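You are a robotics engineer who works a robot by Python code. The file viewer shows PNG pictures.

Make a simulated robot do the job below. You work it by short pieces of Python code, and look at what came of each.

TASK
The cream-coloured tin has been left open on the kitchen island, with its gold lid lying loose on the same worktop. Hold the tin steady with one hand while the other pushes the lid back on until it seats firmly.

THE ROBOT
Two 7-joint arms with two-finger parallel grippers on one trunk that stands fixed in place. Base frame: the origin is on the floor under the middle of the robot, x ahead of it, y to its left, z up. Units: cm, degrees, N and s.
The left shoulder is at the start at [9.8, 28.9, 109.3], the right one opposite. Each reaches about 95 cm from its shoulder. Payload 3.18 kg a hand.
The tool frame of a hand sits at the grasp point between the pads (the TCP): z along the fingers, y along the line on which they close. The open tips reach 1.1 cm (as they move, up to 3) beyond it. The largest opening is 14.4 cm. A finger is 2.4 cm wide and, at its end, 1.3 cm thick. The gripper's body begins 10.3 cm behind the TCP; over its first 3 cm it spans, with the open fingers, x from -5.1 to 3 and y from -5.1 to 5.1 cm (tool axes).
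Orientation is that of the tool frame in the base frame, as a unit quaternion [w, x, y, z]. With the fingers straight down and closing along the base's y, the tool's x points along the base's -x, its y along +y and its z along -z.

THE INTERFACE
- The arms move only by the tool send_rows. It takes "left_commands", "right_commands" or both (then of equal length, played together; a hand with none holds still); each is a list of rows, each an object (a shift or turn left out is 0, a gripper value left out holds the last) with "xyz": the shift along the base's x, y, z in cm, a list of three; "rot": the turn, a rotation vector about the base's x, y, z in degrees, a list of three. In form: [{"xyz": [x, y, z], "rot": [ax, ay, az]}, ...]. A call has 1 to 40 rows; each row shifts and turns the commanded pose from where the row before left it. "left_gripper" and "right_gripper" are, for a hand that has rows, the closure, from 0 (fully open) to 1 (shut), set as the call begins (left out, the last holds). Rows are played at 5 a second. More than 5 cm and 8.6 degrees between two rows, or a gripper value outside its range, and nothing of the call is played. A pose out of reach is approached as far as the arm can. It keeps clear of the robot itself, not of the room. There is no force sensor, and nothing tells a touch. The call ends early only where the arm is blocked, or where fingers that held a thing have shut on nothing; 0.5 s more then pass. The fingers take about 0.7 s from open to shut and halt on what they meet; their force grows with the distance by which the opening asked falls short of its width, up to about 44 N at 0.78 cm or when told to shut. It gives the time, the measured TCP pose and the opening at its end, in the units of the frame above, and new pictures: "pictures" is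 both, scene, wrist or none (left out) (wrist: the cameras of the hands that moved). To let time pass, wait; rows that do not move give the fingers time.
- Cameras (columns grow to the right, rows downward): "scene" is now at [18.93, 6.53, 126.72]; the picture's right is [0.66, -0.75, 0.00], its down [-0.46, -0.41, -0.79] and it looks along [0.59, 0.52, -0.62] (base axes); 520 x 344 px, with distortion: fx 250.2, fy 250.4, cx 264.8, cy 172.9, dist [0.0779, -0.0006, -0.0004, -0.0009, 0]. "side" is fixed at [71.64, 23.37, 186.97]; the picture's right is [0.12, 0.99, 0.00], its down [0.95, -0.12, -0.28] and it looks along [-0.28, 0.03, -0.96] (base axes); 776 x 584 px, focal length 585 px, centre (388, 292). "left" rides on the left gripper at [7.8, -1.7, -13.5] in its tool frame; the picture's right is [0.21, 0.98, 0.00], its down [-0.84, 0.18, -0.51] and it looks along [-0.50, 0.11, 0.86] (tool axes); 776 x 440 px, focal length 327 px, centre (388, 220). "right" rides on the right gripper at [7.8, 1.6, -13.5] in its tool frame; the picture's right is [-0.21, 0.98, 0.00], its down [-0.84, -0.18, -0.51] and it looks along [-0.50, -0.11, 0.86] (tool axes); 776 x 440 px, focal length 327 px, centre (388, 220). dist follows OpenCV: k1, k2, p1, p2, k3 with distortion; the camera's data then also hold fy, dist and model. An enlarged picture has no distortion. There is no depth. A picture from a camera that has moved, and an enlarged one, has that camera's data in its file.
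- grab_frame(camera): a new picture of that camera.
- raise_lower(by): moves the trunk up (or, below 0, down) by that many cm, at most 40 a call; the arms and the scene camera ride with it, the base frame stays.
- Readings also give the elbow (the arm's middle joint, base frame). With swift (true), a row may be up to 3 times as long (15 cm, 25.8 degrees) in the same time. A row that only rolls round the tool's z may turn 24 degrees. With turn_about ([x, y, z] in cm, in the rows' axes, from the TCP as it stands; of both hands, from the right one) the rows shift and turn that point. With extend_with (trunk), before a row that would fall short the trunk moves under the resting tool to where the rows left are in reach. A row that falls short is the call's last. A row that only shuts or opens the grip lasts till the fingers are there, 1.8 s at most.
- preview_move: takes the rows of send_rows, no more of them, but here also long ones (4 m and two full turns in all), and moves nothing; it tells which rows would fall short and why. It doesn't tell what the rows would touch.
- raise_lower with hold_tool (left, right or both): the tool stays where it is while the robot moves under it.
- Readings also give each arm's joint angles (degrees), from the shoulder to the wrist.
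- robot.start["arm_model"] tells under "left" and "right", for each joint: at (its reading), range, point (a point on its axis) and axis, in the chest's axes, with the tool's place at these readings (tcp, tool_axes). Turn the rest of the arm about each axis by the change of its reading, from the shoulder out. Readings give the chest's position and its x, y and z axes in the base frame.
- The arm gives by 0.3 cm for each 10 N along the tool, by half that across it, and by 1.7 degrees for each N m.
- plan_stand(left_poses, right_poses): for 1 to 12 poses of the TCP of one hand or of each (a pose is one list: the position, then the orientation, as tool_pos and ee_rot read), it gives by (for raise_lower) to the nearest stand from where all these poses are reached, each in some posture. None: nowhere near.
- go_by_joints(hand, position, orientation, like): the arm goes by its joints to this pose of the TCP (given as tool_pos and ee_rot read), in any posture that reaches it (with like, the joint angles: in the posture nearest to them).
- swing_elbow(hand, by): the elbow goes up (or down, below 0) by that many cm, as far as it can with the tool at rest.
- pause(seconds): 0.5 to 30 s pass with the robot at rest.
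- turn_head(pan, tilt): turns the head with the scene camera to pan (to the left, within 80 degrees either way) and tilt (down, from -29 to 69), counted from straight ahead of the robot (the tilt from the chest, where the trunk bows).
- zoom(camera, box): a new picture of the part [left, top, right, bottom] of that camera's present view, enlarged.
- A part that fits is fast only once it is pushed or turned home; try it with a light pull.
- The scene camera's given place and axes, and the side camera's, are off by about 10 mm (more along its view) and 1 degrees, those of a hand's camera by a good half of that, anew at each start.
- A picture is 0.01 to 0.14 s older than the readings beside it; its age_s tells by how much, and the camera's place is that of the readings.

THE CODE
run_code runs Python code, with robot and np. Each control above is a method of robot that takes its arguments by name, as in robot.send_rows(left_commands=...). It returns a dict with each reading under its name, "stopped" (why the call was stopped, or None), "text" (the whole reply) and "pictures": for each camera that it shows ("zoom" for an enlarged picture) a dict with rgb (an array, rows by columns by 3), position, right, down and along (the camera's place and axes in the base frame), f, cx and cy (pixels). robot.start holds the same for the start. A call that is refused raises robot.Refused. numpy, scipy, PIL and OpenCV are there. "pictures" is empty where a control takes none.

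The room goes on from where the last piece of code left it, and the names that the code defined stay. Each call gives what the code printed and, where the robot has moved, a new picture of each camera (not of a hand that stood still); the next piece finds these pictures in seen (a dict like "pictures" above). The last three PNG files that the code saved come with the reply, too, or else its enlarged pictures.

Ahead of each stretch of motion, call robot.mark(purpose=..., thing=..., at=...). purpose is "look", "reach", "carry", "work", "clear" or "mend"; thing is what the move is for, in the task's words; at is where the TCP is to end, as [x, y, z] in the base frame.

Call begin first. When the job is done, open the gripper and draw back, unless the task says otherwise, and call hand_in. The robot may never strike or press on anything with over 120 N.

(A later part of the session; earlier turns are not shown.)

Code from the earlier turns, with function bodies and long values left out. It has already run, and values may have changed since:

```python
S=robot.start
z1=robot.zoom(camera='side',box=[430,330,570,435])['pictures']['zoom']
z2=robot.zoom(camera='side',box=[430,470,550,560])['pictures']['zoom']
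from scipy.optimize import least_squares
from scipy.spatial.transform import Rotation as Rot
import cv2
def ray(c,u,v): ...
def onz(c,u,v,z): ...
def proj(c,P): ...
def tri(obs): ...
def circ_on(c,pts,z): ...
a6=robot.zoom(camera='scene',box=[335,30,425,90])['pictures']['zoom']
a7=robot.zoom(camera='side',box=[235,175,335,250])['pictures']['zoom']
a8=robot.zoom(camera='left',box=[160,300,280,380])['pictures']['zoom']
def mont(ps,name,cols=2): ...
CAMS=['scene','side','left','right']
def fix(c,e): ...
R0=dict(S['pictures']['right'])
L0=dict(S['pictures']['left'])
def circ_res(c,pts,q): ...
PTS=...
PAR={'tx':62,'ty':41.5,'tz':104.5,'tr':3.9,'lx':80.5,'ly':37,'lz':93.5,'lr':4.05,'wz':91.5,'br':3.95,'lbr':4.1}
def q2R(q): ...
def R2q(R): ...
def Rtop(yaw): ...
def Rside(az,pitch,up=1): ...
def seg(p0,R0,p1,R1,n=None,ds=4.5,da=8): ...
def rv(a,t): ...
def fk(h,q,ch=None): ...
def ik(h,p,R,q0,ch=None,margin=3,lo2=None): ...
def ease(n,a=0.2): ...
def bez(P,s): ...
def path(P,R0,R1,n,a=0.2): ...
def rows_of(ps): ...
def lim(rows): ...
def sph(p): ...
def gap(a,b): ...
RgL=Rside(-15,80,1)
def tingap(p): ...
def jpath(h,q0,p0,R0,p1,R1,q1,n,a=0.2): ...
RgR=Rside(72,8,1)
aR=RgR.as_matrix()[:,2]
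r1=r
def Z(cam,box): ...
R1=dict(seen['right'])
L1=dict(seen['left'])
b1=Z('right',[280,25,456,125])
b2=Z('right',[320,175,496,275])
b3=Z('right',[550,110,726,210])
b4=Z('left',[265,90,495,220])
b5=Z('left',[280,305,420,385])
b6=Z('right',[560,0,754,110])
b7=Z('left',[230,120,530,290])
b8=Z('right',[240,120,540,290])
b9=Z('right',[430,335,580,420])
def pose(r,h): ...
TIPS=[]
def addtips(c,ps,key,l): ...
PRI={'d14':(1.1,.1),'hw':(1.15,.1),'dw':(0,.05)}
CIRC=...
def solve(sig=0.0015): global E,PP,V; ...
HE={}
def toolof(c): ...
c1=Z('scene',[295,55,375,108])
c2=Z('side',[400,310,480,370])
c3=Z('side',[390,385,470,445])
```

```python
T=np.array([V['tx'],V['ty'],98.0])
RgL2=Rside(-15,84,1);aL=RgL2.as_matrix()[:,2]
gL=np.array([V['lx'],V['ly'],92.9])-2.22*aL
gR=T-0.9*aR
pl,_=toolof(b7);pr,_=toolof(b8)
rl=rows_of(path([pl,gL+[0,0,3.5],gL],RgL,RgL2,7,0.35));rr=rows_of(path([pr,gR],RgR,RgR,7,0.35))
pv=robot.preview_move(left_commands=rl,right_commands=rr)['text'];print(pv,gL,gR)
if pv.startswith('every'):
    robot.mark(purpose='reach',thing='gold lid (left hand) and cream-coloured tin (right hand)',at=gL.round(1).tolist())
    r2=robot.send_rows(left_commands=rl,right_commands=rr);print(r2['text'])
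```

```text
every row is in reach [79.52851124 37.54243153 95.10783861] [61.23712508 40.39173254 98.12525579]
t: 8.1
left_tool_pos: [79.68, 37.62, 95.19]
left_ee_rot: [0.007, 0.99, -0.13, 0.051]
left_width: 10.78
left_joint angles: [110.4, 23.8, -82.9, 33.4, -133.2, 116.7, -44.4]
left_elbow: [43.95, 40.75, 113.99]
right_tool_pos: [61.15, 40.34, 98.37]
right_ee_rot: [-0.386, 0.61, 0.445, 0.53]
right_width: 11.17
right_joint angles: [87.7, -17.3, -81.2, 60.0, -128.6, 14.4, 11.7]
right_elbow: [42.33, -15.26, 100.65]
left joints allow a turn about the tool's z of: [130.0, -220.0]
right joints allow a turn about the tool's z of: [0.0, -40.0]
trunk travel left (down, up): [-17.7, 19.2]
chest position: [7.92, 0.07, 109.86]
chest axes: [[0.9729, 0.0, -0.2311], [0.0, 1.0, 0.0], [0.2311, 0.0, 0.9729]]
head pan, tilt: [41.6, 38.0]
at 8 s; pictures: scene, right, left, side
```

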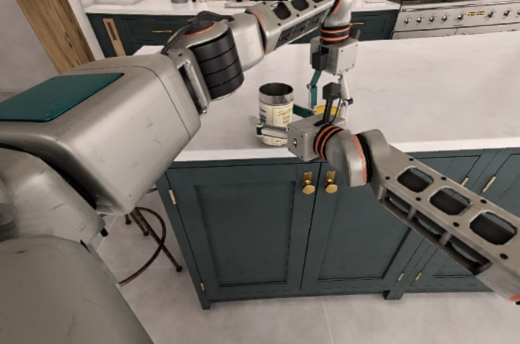

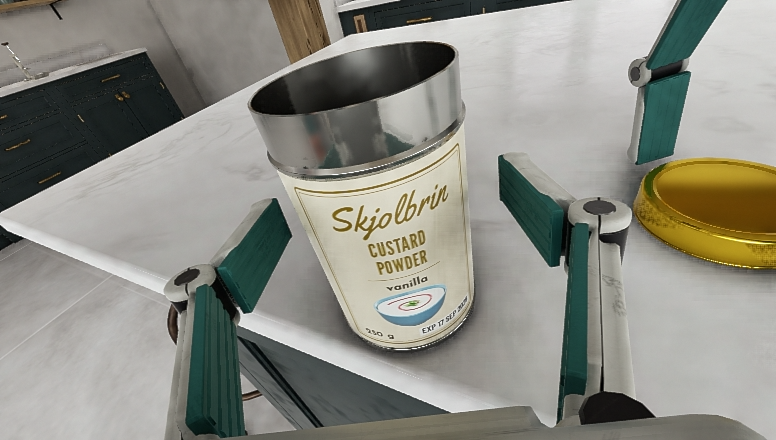

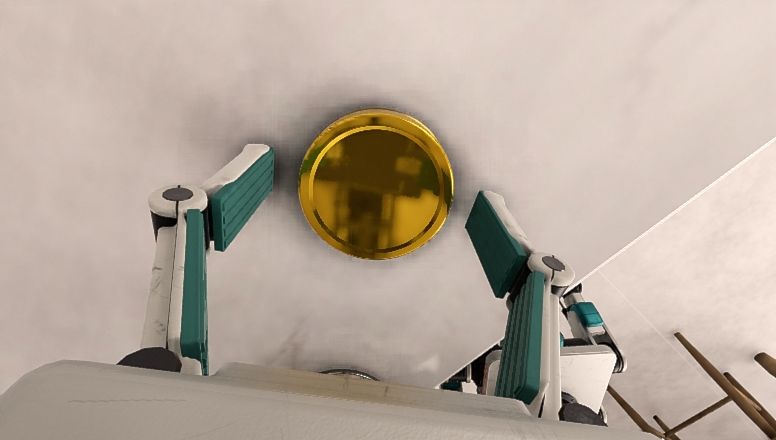

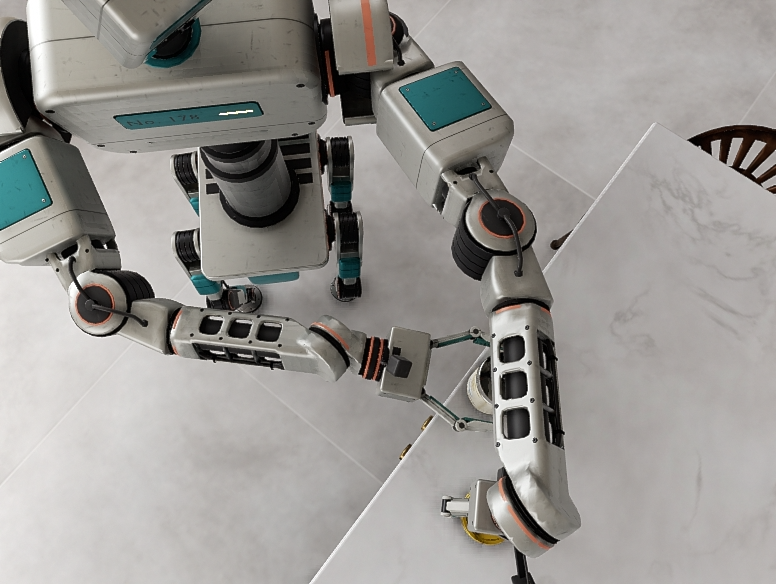

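```python
def Fx(c): return fix(c,E[c['cam']])
def overlay(c,circs,pts=()):
    im=c['rgb'].copy();th=np.linspace(0,2*np.pi,73)
    for q in circs:
        for u,v in proj(Fx(c),np.stack([q[0]+q[3]*np.cos(th),q[1]+q[3]*np.sin(th),q[2]+0*th],1)): cv2.circle(im,(int(round(u)),int(round(v))),1,(255,0,0),-1)
    for p in pts:
        u,v=proj(Fx(c),p)[0];cv2.circle(im,(int(round(u)),int(round(v))),2,(0,0,255),-1)
    return {'rgb':im}
def tips(p,R,w,d): return [p+R.apply([sx*1.18,sy*(w/2+.08),d]) for sx in (1,-1) for sy in (1,-1)]
d1=Z('left',[230,100,530,270]);d2=Z('right',[220,30,490,183]);d3=Z('right',[576,130,776,280])
G=lambda *k:[V[a] for a in k]
LC=[G('lx','ly','lz','lr'),G('lx','ly','gz','gr'),G('lx','ly','wz','lbr')];TC=[G('tx','ty','tz','tr'),G('tx','ty','bz','bdr')]
tp=tips(*toolof(d1),10.78,2.3);print(toolof(d1)[0],toolof(d2)[0],np.round(tp,2))
mont([overlay(d1,LC,tp),overlay(d2,TC),overlay(d3,LC,tp)],'m1.png',1)
```

```text
[79.45634165 37.55726686 95.05701995] [61.24630418 40.45916169 98.22396266] [[79.42 31.91 92.9 ]
 [82.23 42.48 92.89]
 [77.15 32.51 92.65]
 [79.96 43.08 92.64]]
at 8 s; pictures: m1.png
```

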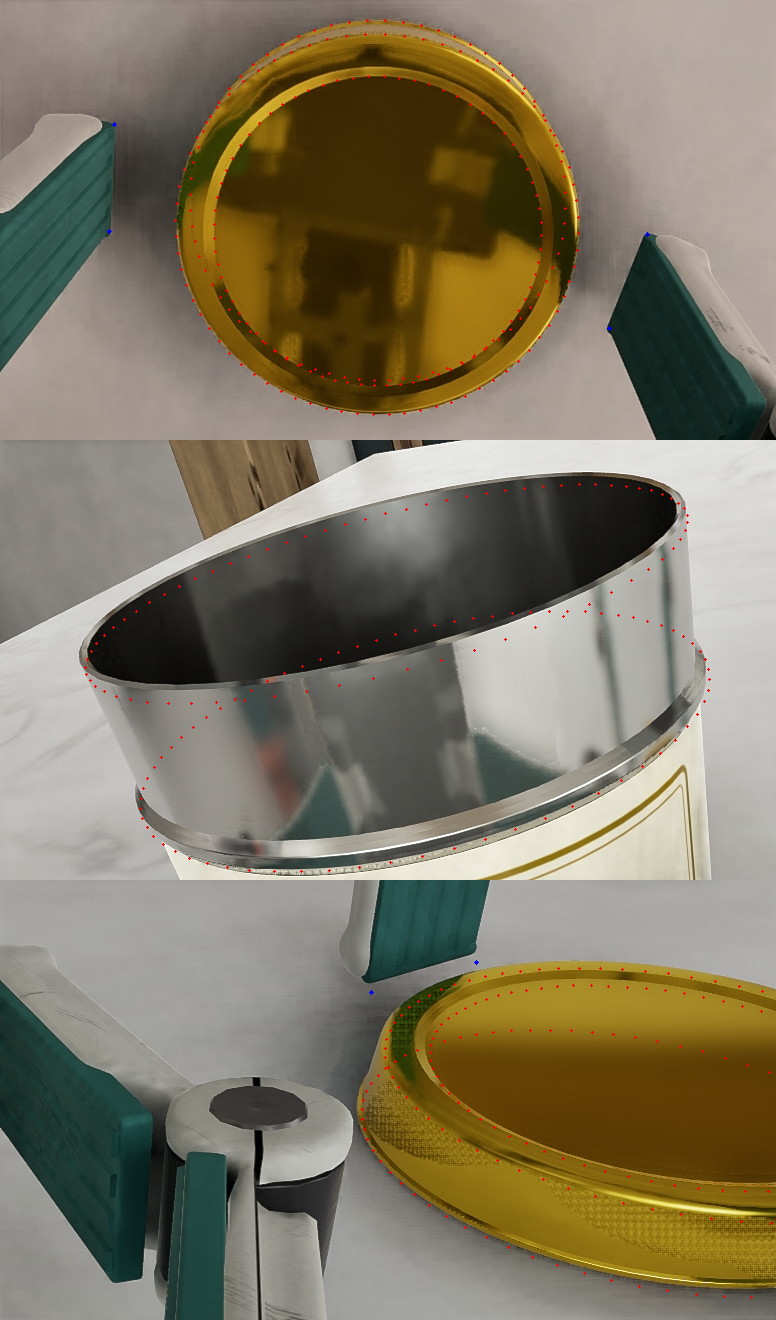

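```python
robot.mark(purpose='reach',thing='grip the gold lid (left) and hold the tin steady (right)',at=gL.round(1).tolist())
r3=robot.send_rows(left_commands=[{}],right_commands=[{}],left_gripper=0.56,right_gripper=0.57);print(r3['text'])
e1=Z('left',[230,100,530,270]);e2=Z('right',[220,30,490,183]);e3=Z('right',[576,130,776,280])
tp=tips(*toolof(e1),r3['left_width'],2.8);print(toolof(e1)[0],toolof(e2)[0],np.round(tp,2))
mont([overlay(e1,LC,tp),overlay(e2,TC),overlay(e3,LC,tp)],'m1.png',1)
```

```text
t: 9.1
left_tool_pos: [79.67, 37.63, 95.23]
left_ee_rot: [0.007, 0.99, -0.13, 0.051]
left_width: 8.49
left_joint angles: [110.5, 23.8, -82.9, 33.3, -133.2, 116.8, -44.4]
left_elbow: [43.95, 40.75, 113.99]
right_tool_pos: [61.14, 40.35, 98.38]
right_ee_rot: [-0.386, 0.61, 0.446, 0.53]
right_width: 7.6
right_joint angles: [87.7, -17.4, -81.2, 60.0, -128.6, 14.4, 11.7]
right_elbow: [42.57, -14.99, 100.67]
left joints allow a turn about the tool's z of: [130.0, -220.0]
right joints allow a turn about the tool's z of: [0.0, -40.0]
trunk travel left (down, up): [-17.7, 19.2]
chest position: [7.91, 0.07, 109.86]
chest axes: [[0.9729, 0.0, -0.2311], [0.0, 1.0, 0.0], [0.2311, 0.0, 0.9729]]
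head pan, tilt: [41.6, 38.0]
[79.45502621 37.56697193 95.08763019] [61.23781152 40.46517262 98.24154528] [[79.76 33.01 92.43]
 [81.98 41.37 92.42]
 [77.49 33.61 92.19]
 [79.71 41.97 92.17]]
at 9 s; pictures: scene, right, left, side, m1.png
```

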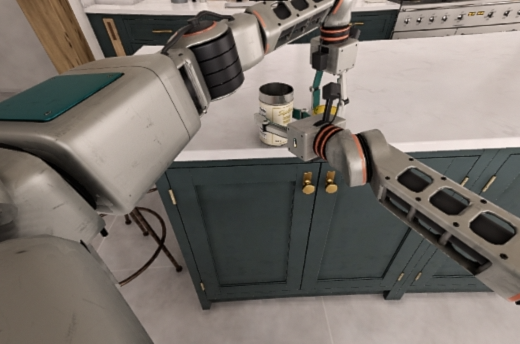

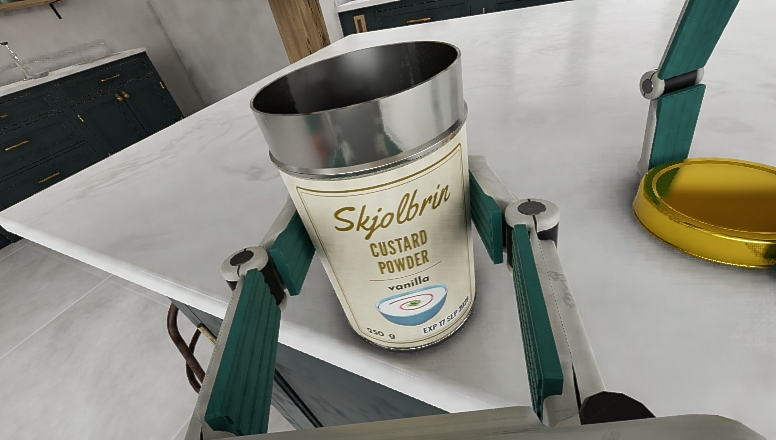

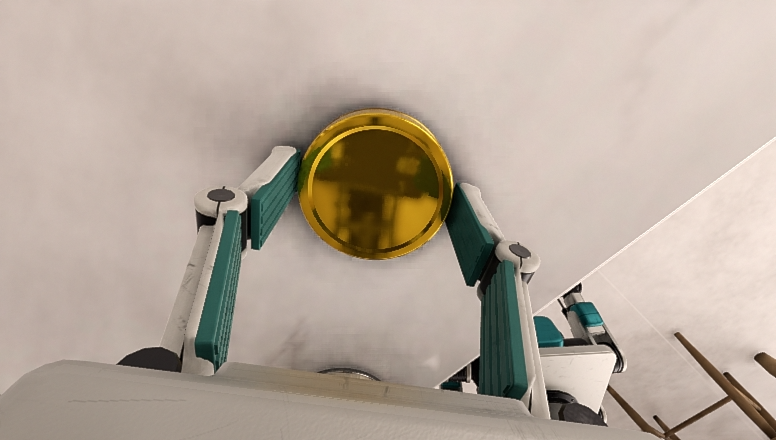

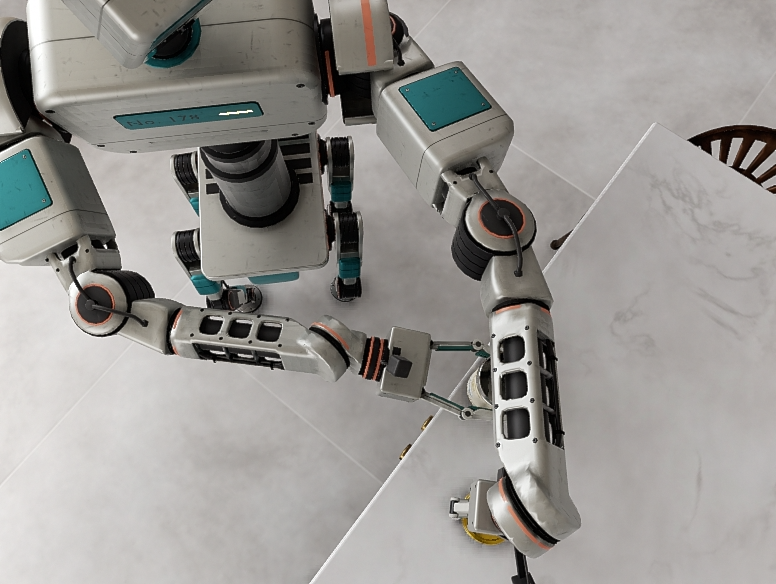

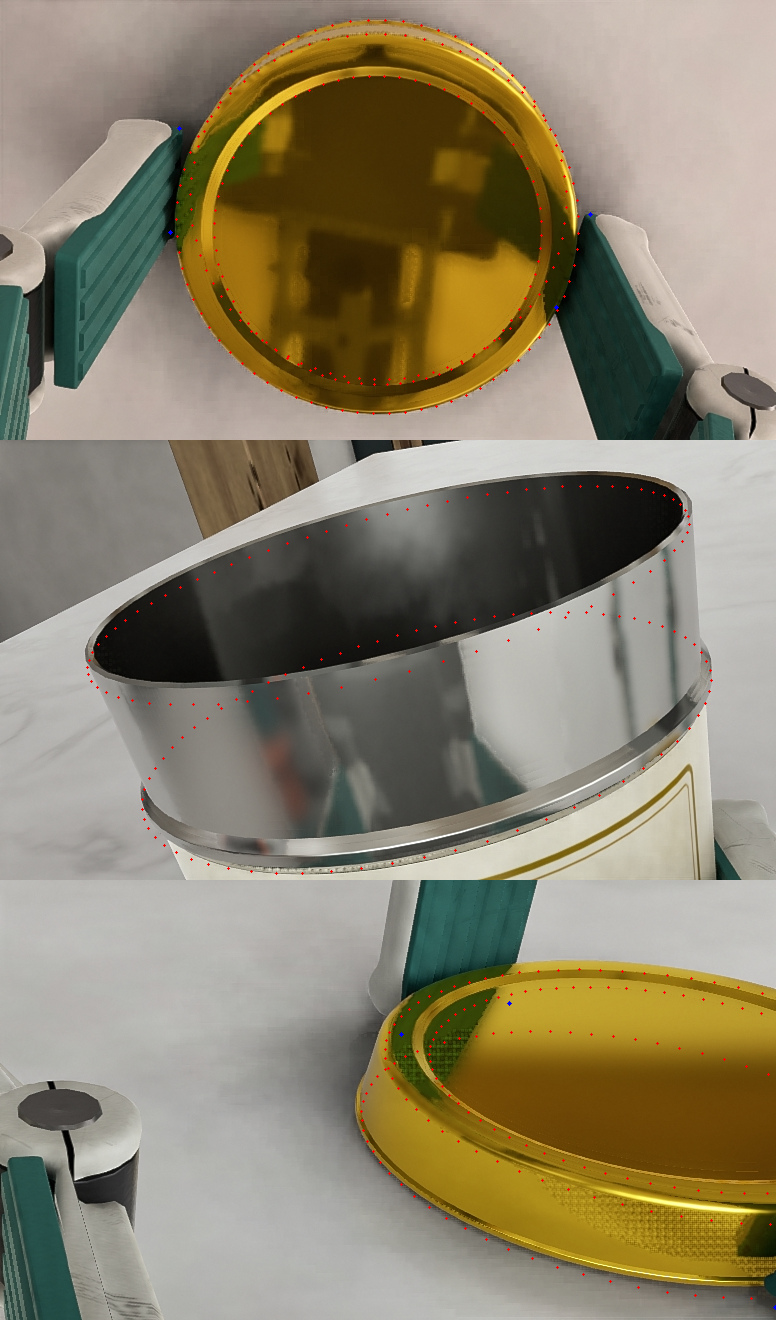

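```python
D=np.array([V['tx']+0.05-V['lx'],V['ty']-V['ly'],13.5])
rl=rows_of(path([[0,0,0],[-.5,0,8],[-6,1.3,19],D+[0,0,3.5],D],RgL2,RgL2,14,0.3))
pv=robot.preview_move(left_commands=rl+[{'xyz':[0,0,-4]}])['text'];print(pv,lim(rl))
if pv.startswith('every'):
    robot.mark(purpose='carry',thing='gold lid',at=(gL+D).round(1).tolist())
    r4=robot.send_rows(left_commands=rl);print(r4['text'])
    f1=Z('left',[230,100,530,270]);f2=Z('right',[190,0,520,187]);f3=Z('scene',[245,68,311,112])
    print(toolof(f1)[0],toolof(f2)[0])
```

```text
every row is in reach (np.float64(3.2), np.float64(0.0))
t: 12.5
left_tool_pos: [61.47, 41.26, 108.45]
left_ee_rot: [0.007, 0.99, -0.13, 0.051]
left_width: 8.49
left_joint angles: [126.9, 53.4, -86.2, 83.7, -132.5, 138.6, -35.2]
left_elbow: [31.81, 56.36, 119.65]
right_tool_pos: [61.14, 40.34, 98.38]
right_ee_rot: [-0.386, 0.61, 0.446, 0.53]
right_width: 7.6
right_joint angles: [87.6, -17.3, -81.3, 60.0, -128.4, 14.3, 11.6]
right_elbow: [42.6, -15.13, 100.62]
left joints allow a turn about the tool's z of: [140.0, -220.0]
trunk travel left (down, up): [-17.7, 19.2]
chest position: [7.88, 0.07, 109.9]
chest axes: [[0.9732, 0.0, -0.2299], [0.0, 1.0, 0.0], [0.2299, 0.0, 0.9732]]
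head pan, tilt: [41.6, 38.0]
[ 61.4580513   41.278007   108.28025438] [61.23545411 40.45467147 98.24040108]
at 12 s; pictures: scene, left, side, 380_zoom.png, 381_zoom.png, 382_zoom.png
```

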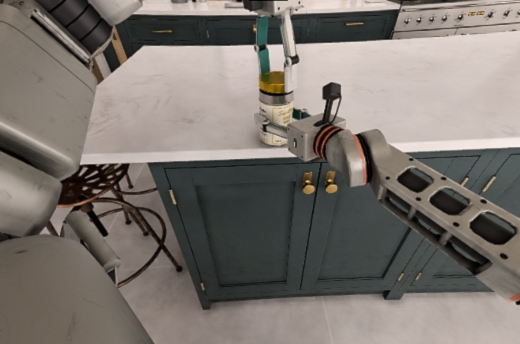

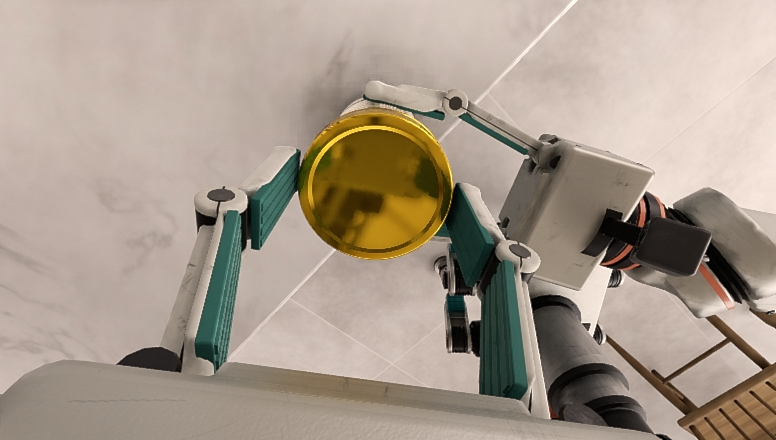

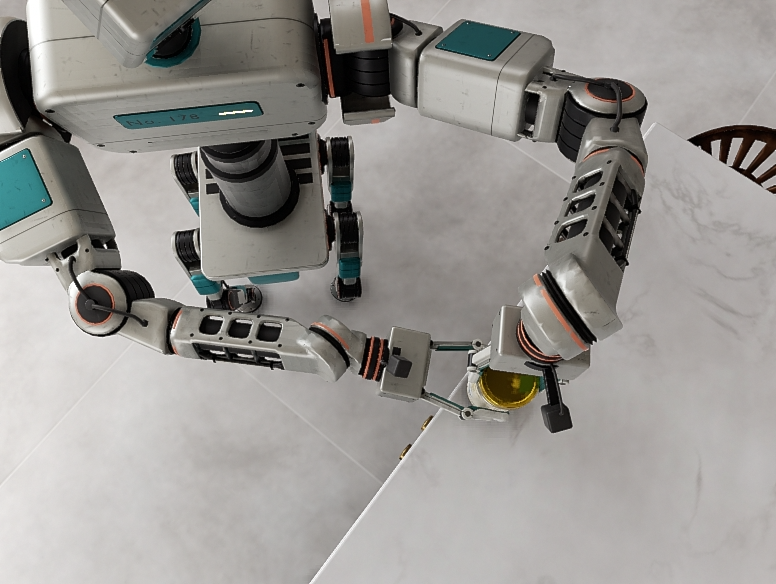

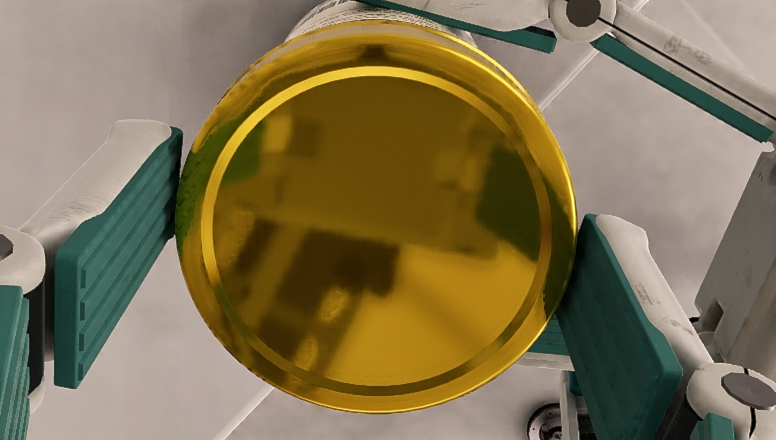

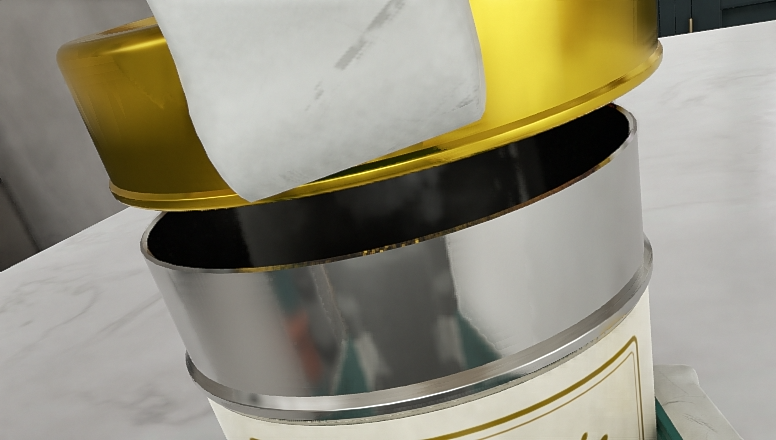

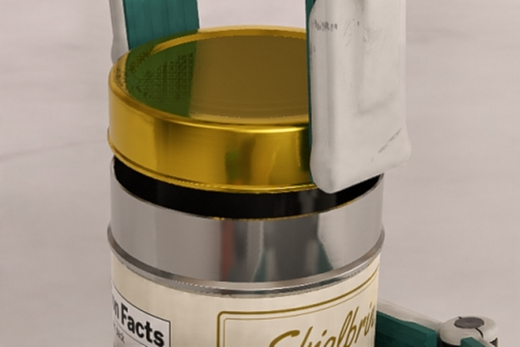

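```python
g1=Z('right',[205,50,345,180]);g2=Z('right',[400,0,540,130]);g3=Z('side',[455,355,555,430])
def az(c,u,v):
    o,d=ray(Fx(c),u,v);return np.arctan2(d[1],d[0])
def mid(c,a,b):
    A,B=az(c,*a),az(c,*b);o=Fx(c)['position'];dist=np.linalg.norm(T[:2]-o[:2]);a0=np.arctan2(*(T[:2]-o[:2])[::-1])
    return 'left-offset %.3f radius %.3f (view az %.0f)'%(((A+B)/2-a0)*dist,dist*np.sin((A-B)/2),np.degrees(a0))
print('R lid top',mid(f2,(57,58),(657,0)));print('R lid bead',mid(f2,(109,190),(663,52)));print('R rim',mid(f2,(140,243),(637,123)));print('R bead',mid(f2,(185,362),(653,255)))
print('S lid top',mid(f3,(108,80),(387,80)));print('S lid bead',mid(f3,(107,137),(387,137)));print('S rim',mid(f3,(111,172),(383,178)));print('S bead',mid(f3,(107,234),(385,235)))
L_=np.array([V['lx'],V['ly'],0])+toolof(f1)[0]-toolof(e1)[0];print(L_)
LC2=[[L_[0],L_[1],L_[2]+q[2],q[3]] for q in LC]
def up2(c,k=2): return {'rgb':cv2.resize(c['rgb'],None,fx=k,fy=k,interpolation=cv2.INTER_CUBIC)}
mont([up2(overlay(f3,[LC2[0],LC2[2]]+TC)),up2(f3)],'m1.png',1);mont([overlay(f2,[LC2[0],LC2[2]]+TC),overlay(g3,LC2+TC[1:]),g3],'m2.png',1)
```

```text
R lid top left-offset -0.272 radius 3.968 (view az 80)
R lid bead left-offset -0.239 radius 4.046 (view az 80)
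R rim left-offset -0.071 radius 3.810 (view az 80)
R bead left-offset -0.056 radius 3.939 (view az 80)
S lid top left-offset 0.027 radius 3.804 (view az 40)
S lid bead left-offset 0.009 radius 3.889 (view az 40)
S rim left-offset -0.016 radius 3.828 (view az 40)
S bead left-offset -0.019 radius 3.989 (view az 40)
[61.7556825  41.19340681 13.19262419]
at 12 s; pictures: m1.png, m2.png
```

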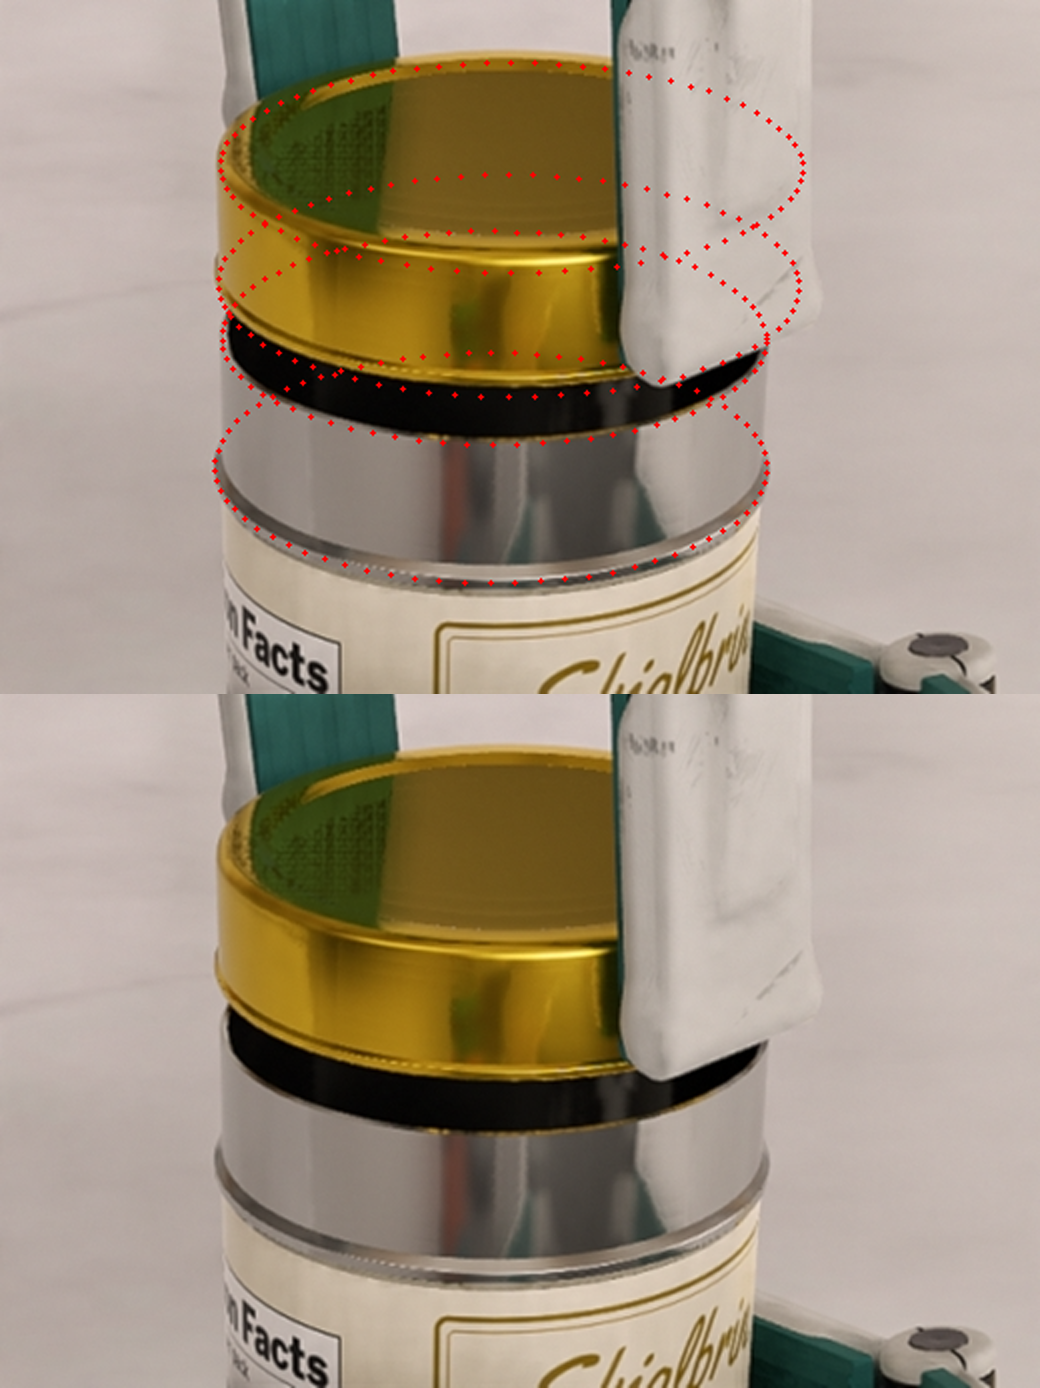

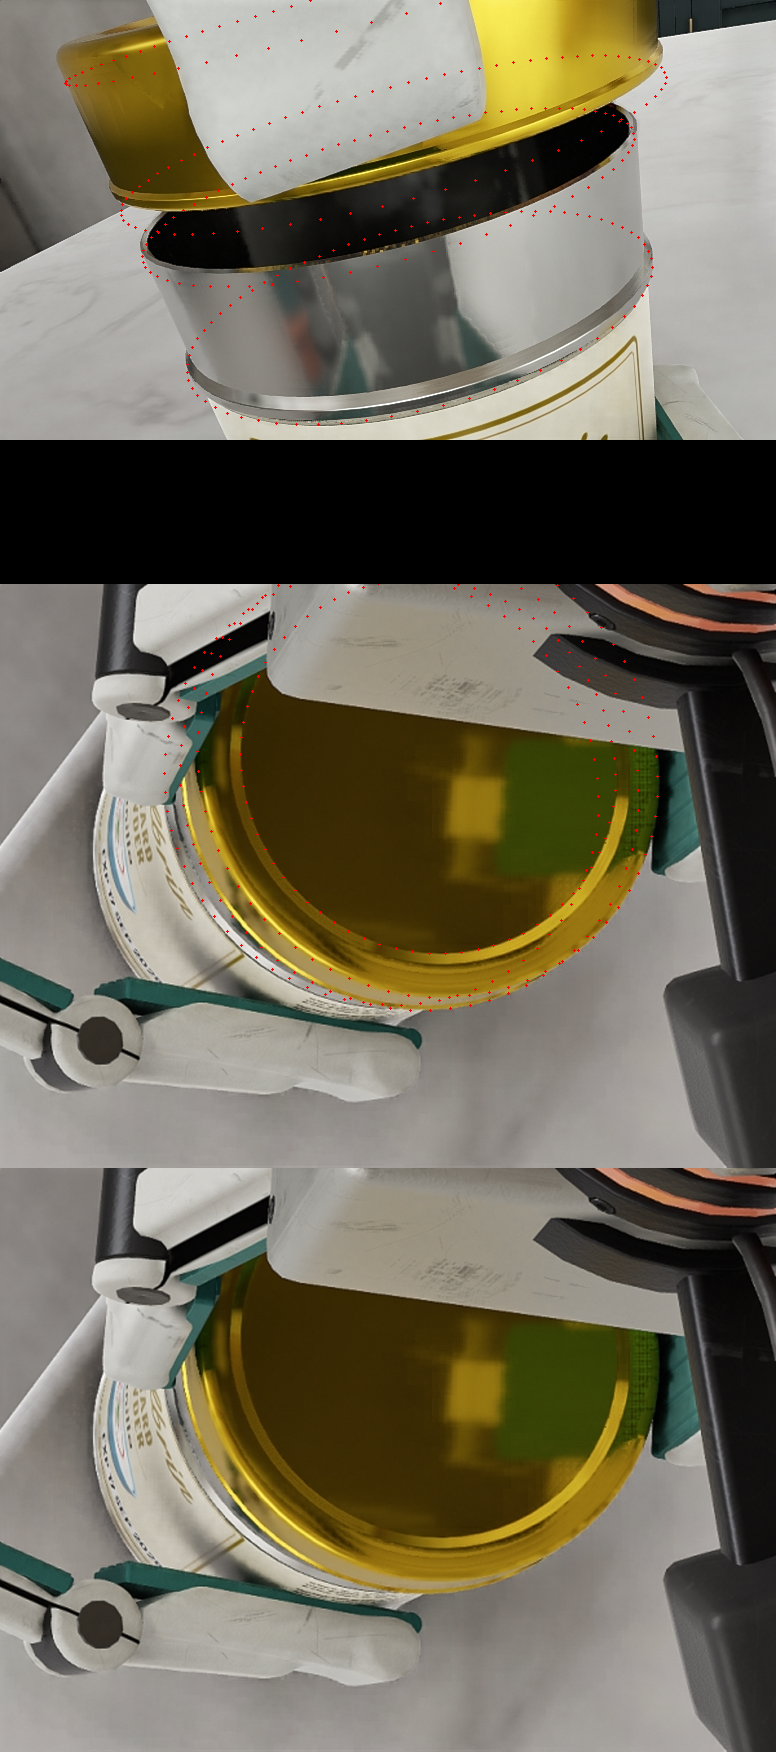

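```python
p4=np.array(r4['left_tool_pos'])
robot.mark(purpose='work',thing='push the gold lid onto the tin',at=(p4+[-.15,.05,-2.4]).round(1).tolist())
r5=robot.send_rows(left_commands=[{'xyz':[-.155,.045,-.25]},{'xyz':[0,0,-.35]},{'xyz':[0,0,-.35]},{'xyz':[0,0,-.35]},{'xyz':[0,0,-.35]}]);print(r5['text'][:260])
h1=Z('left',[230,100,530,270]);h2=Z('right',[190,0,520,187]);h3=Z('scene',[245,68,311,112])
print(toolof(h1)[0]-toolof(f1)[0],toolof(h2)[0]-toolof(f2)[0],(toolof(h1)[1]*toolof(f1)[1].inv()).as_rotvec(degrees=True))
```

```text
t: 13.8
left_tool_pos: [61.21, 41.38, 107.68]
left_ee_rot: [0.009, 0.99, -0.128, 0.056]
left_width: 8.49
left_joint angles: [125.2, 54.5, -85.2, 85.2, -132.1, 137.2, -33.7]
left_elbow: [31.48, 56.91, 118.62]
right_tool_pos: [61.12, 40.29, 98.4]
right_ee_rot: [
[-0.35054394  0.13288624 -0.67571662] [-0.03589638 -0.03763556  0.01825566] [-0.54110978 -0.39822685  0.1042947 ]
at 14 s; pictures: scene, left, side, 388_zoom.png, 389_zoom.png, 390_zoom.png
```

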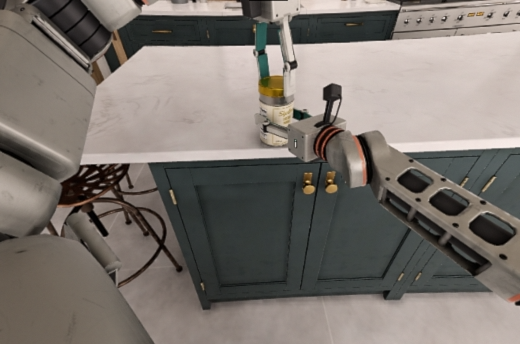

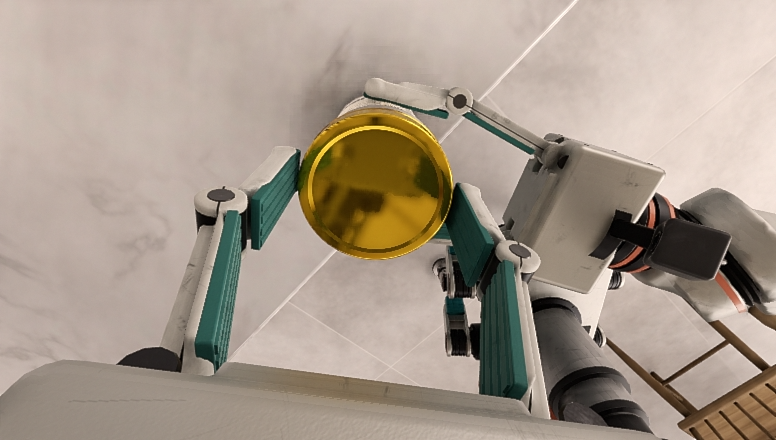

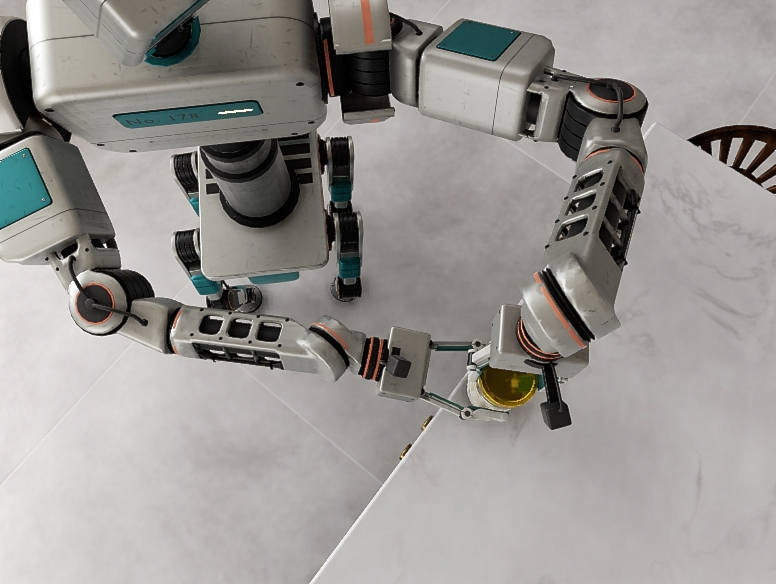

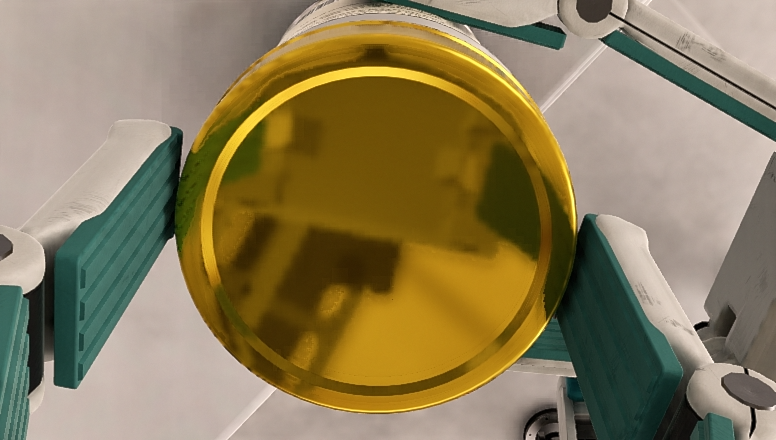

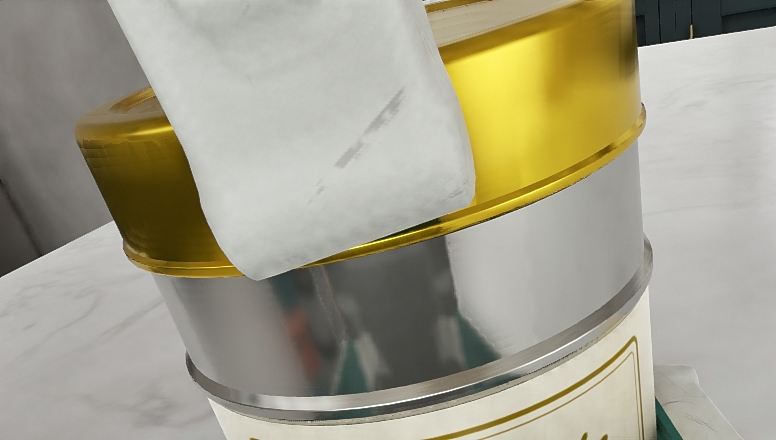

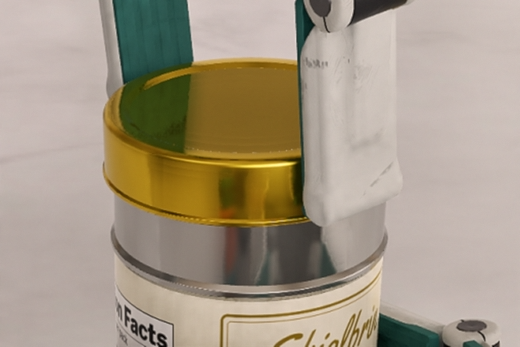

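```python
print('R lid top',mid(h2,(75,135),(634,0)));print('R lid bead',mid(h2,(123,248),(646,115)));print('R rim',mid(h2,(140,243),(637,123)));print('R bead',mid(h2,(185,362),(653,255)))
print('S lid top',mid(h3,(103,115),(387,110)));print('S lid bead',mid(h3,(103,168),(387,168)));print('S neck',mid(h3,(113,205),(385,215)));print('S bead',mid(h3,(111,238),(388,239)))
i1=Z('right',[222,85,310,165]);i2=Z('right',[420,35,500,120]);i3=Z('side',[455,355,555,430]);i4=Z('scene',[250,78,274,104])
mont([i1,i2,i3,up2(h3,1.49)],'m1.png',2)
print(toolof(i1)[0],toolof(Z('left',[230,100,530,270]))[0]-toolof(f1)[0])
```

```text
R lid top left-offset 0.031 radius 3.950 (view az 80)
R lid bead left-offset 0.030 radius 4.018 (view az 80)
R rim left-offset -0.028 radius 3.832 (view az 80)
R bead left-offset -0.017 radius 3.959 (view az 80)
S lid top left-offset 0.147 radius 3.920 (view az 40)
S lid bead left-offset 0.113 radius 3.993 (view az 40)
S neck left-offset -0.032 radius 3.881 (view az 40)
S bead left-offset -0.058 radius 3.987 (view az 40)
[61.19955773 40.41703591 98.25865674] [-0.35054394  0.13288624 -0.67571662]
at 14 s; pictures: m1.png
```

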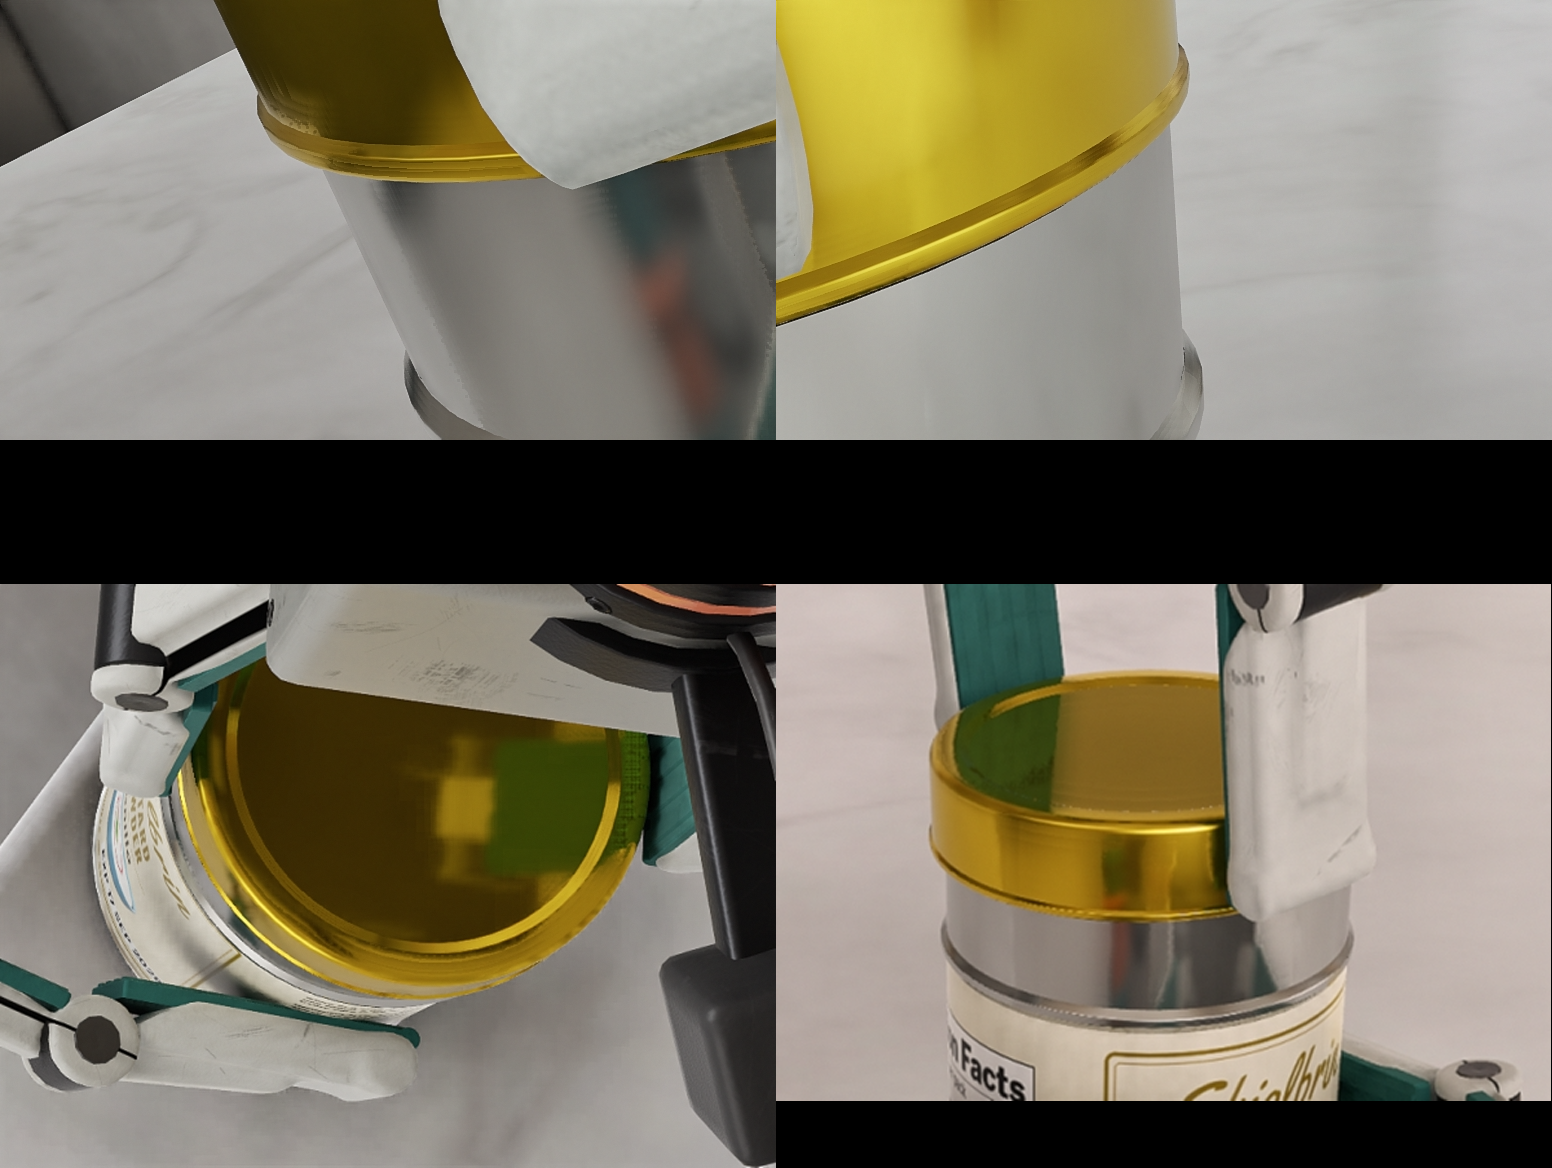

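```python
robot.mark(purpose='mend',thing='centre the gold lid on the tin',at=[61.3,41.3,107.7])
r6=robot.send_rows(left_commands=[{'xyz':[0,0,.5]},{'xyz':[.02,-.09,.35]}]);print(r6['text'][:260])
def look():
    a=Z('left',[230,100,530,270]);b=Z('right',[190,0,520,187]);c=Z('scene',[245,68,311,112]);d=Z('right',[222,85,310,165]);e=Z('right',[420,35,500,120])
    print('L',(toolof(a)[0]-toolof(f1)[0]).round(3),'R',(toolof(b)[0]-toolof(f2)[0]).round(3),'rot',(toolof(a)[1]*toolof(f1)[1].inv()).as_rotvec(degrees=True).round(2))
    mont([d,e,b,up2(c,1.49)],'m1.png',2);return a,b,c,d,e
J=look()
```

```text
t: 14.8
left_tool_pos: [61.34, 41.33, 107.58]
left_ee_rot: [0.007, 0.99, -0.129, 0.051]
left_width: 8.49
left_joint angles: [125.7, 54.1, -85.7, 85.0, -132.3, 137.6, -33.9]
left_elbow: [32.14, 56.58, 118.59]
right_tool_pos: [61.16, 40.3, 98.4]
right_ee_rot: [-
L [-0.136 -0.188 -0.832] R [-0.032 -0.032 -0.051] rot [ 0.   -0.02 -0.02]
at 15 s; pictures: scene, side, m1.png
```

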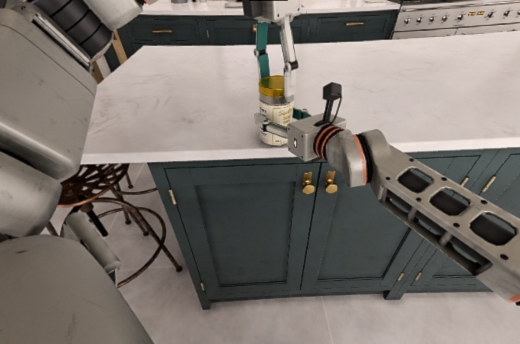

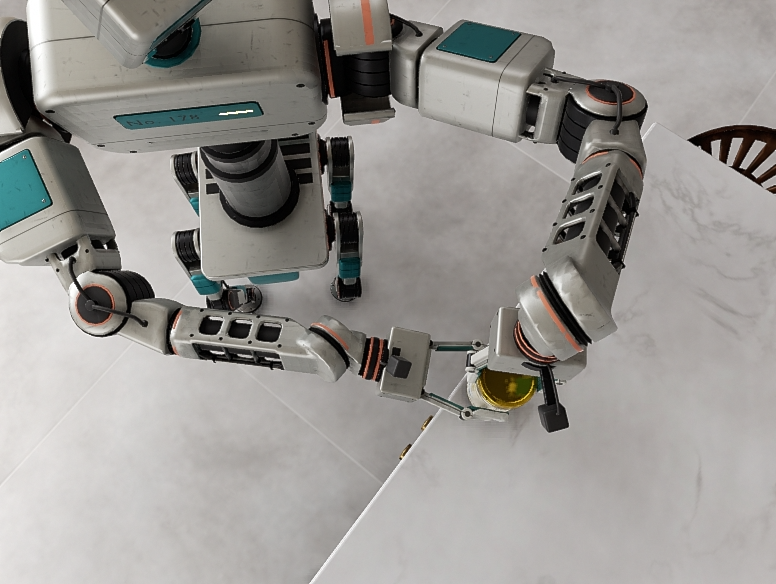

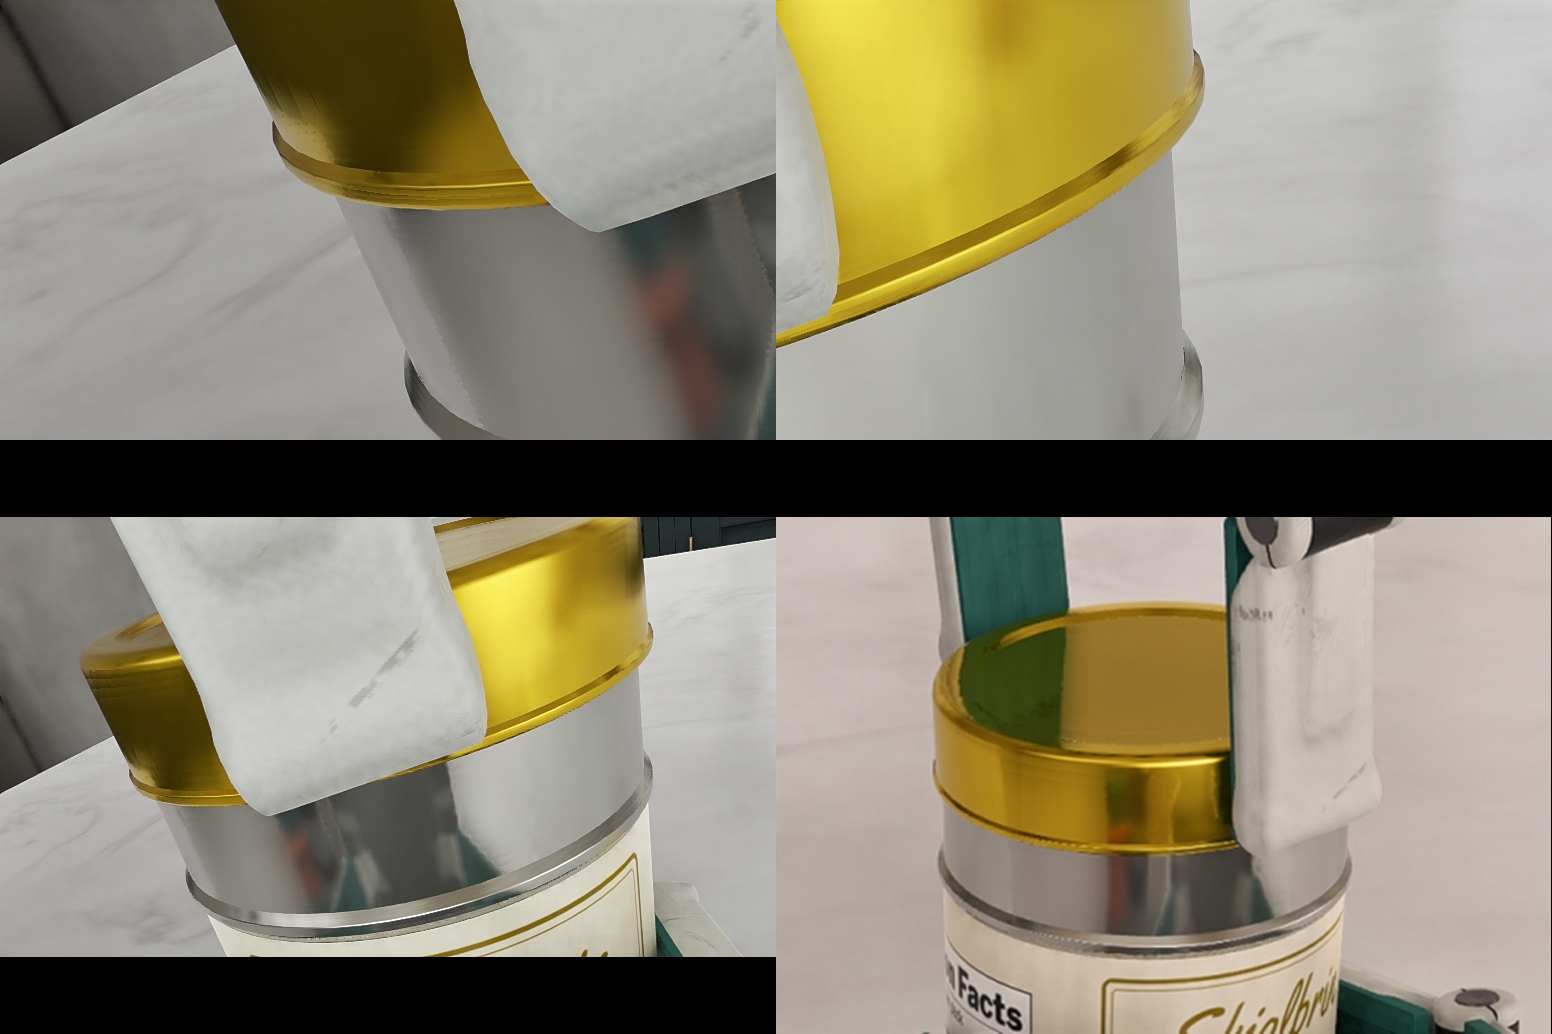

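```python
def mid2(c,a,d,b):
    A,B=az(c,*a),az(d,*b);o=Fx(c)['position'];dist=np.linalg.norm(T[:2]-o[:2]);a0=np.arctan2(*(T[:2]-o[:2])[::-1])
    return np.array([((A+B)/2-a0)*dist,dist*np.sin((A-B)/2)])
ml=mid2(J[3],(272,130),J[4],(429,75));mt=mid2(J[3],(404,372),J[4],(428,395));mn=mid2(J[3],(345,214),J[4],(397,170));print(ml,mt,mn,ml[1]/mn[1])
if abs(ml[0]-mn[0])<0.06:
    robot.mark(purpose='work',thing='push the gold lid onto the tin',at=[61.3,41.3,106.0])
    r7=robot.send_rows(left_commands=[{'xyz':[0,0,-.3]}]+[{'xyz':[0,0,-.4]}]*3);print(r7['text'][:260])
    K=look()
```

```text
[-0.06695442  4.04995211] [-0.04948356  3.93960138] [-0.03721108  3.84008316] 1.0546521880995092
t: 16.2
left_tool_pos: [61.37, 41.22, 106.39]
left_ee_rot: [0.007, 0.99, -0.13, 0.051]
left_width: 8.49
left_joint angles: [124.0, 54.8, -85.0, 86.3, -132.0, 136.1, -32.6]
left_elbow: [31.78, 56.85, 117.95]
right_tool_pos: [61.17, 40.31, 98.38]
right_ee_rot: [
L [-0.165 -0.073 -1.977] R [ 0.044 -0.048 -0.172] rot [ 0.02  0.02 -0.1 ]
at 16 s; pictures: scene, left, side, m1.png
```

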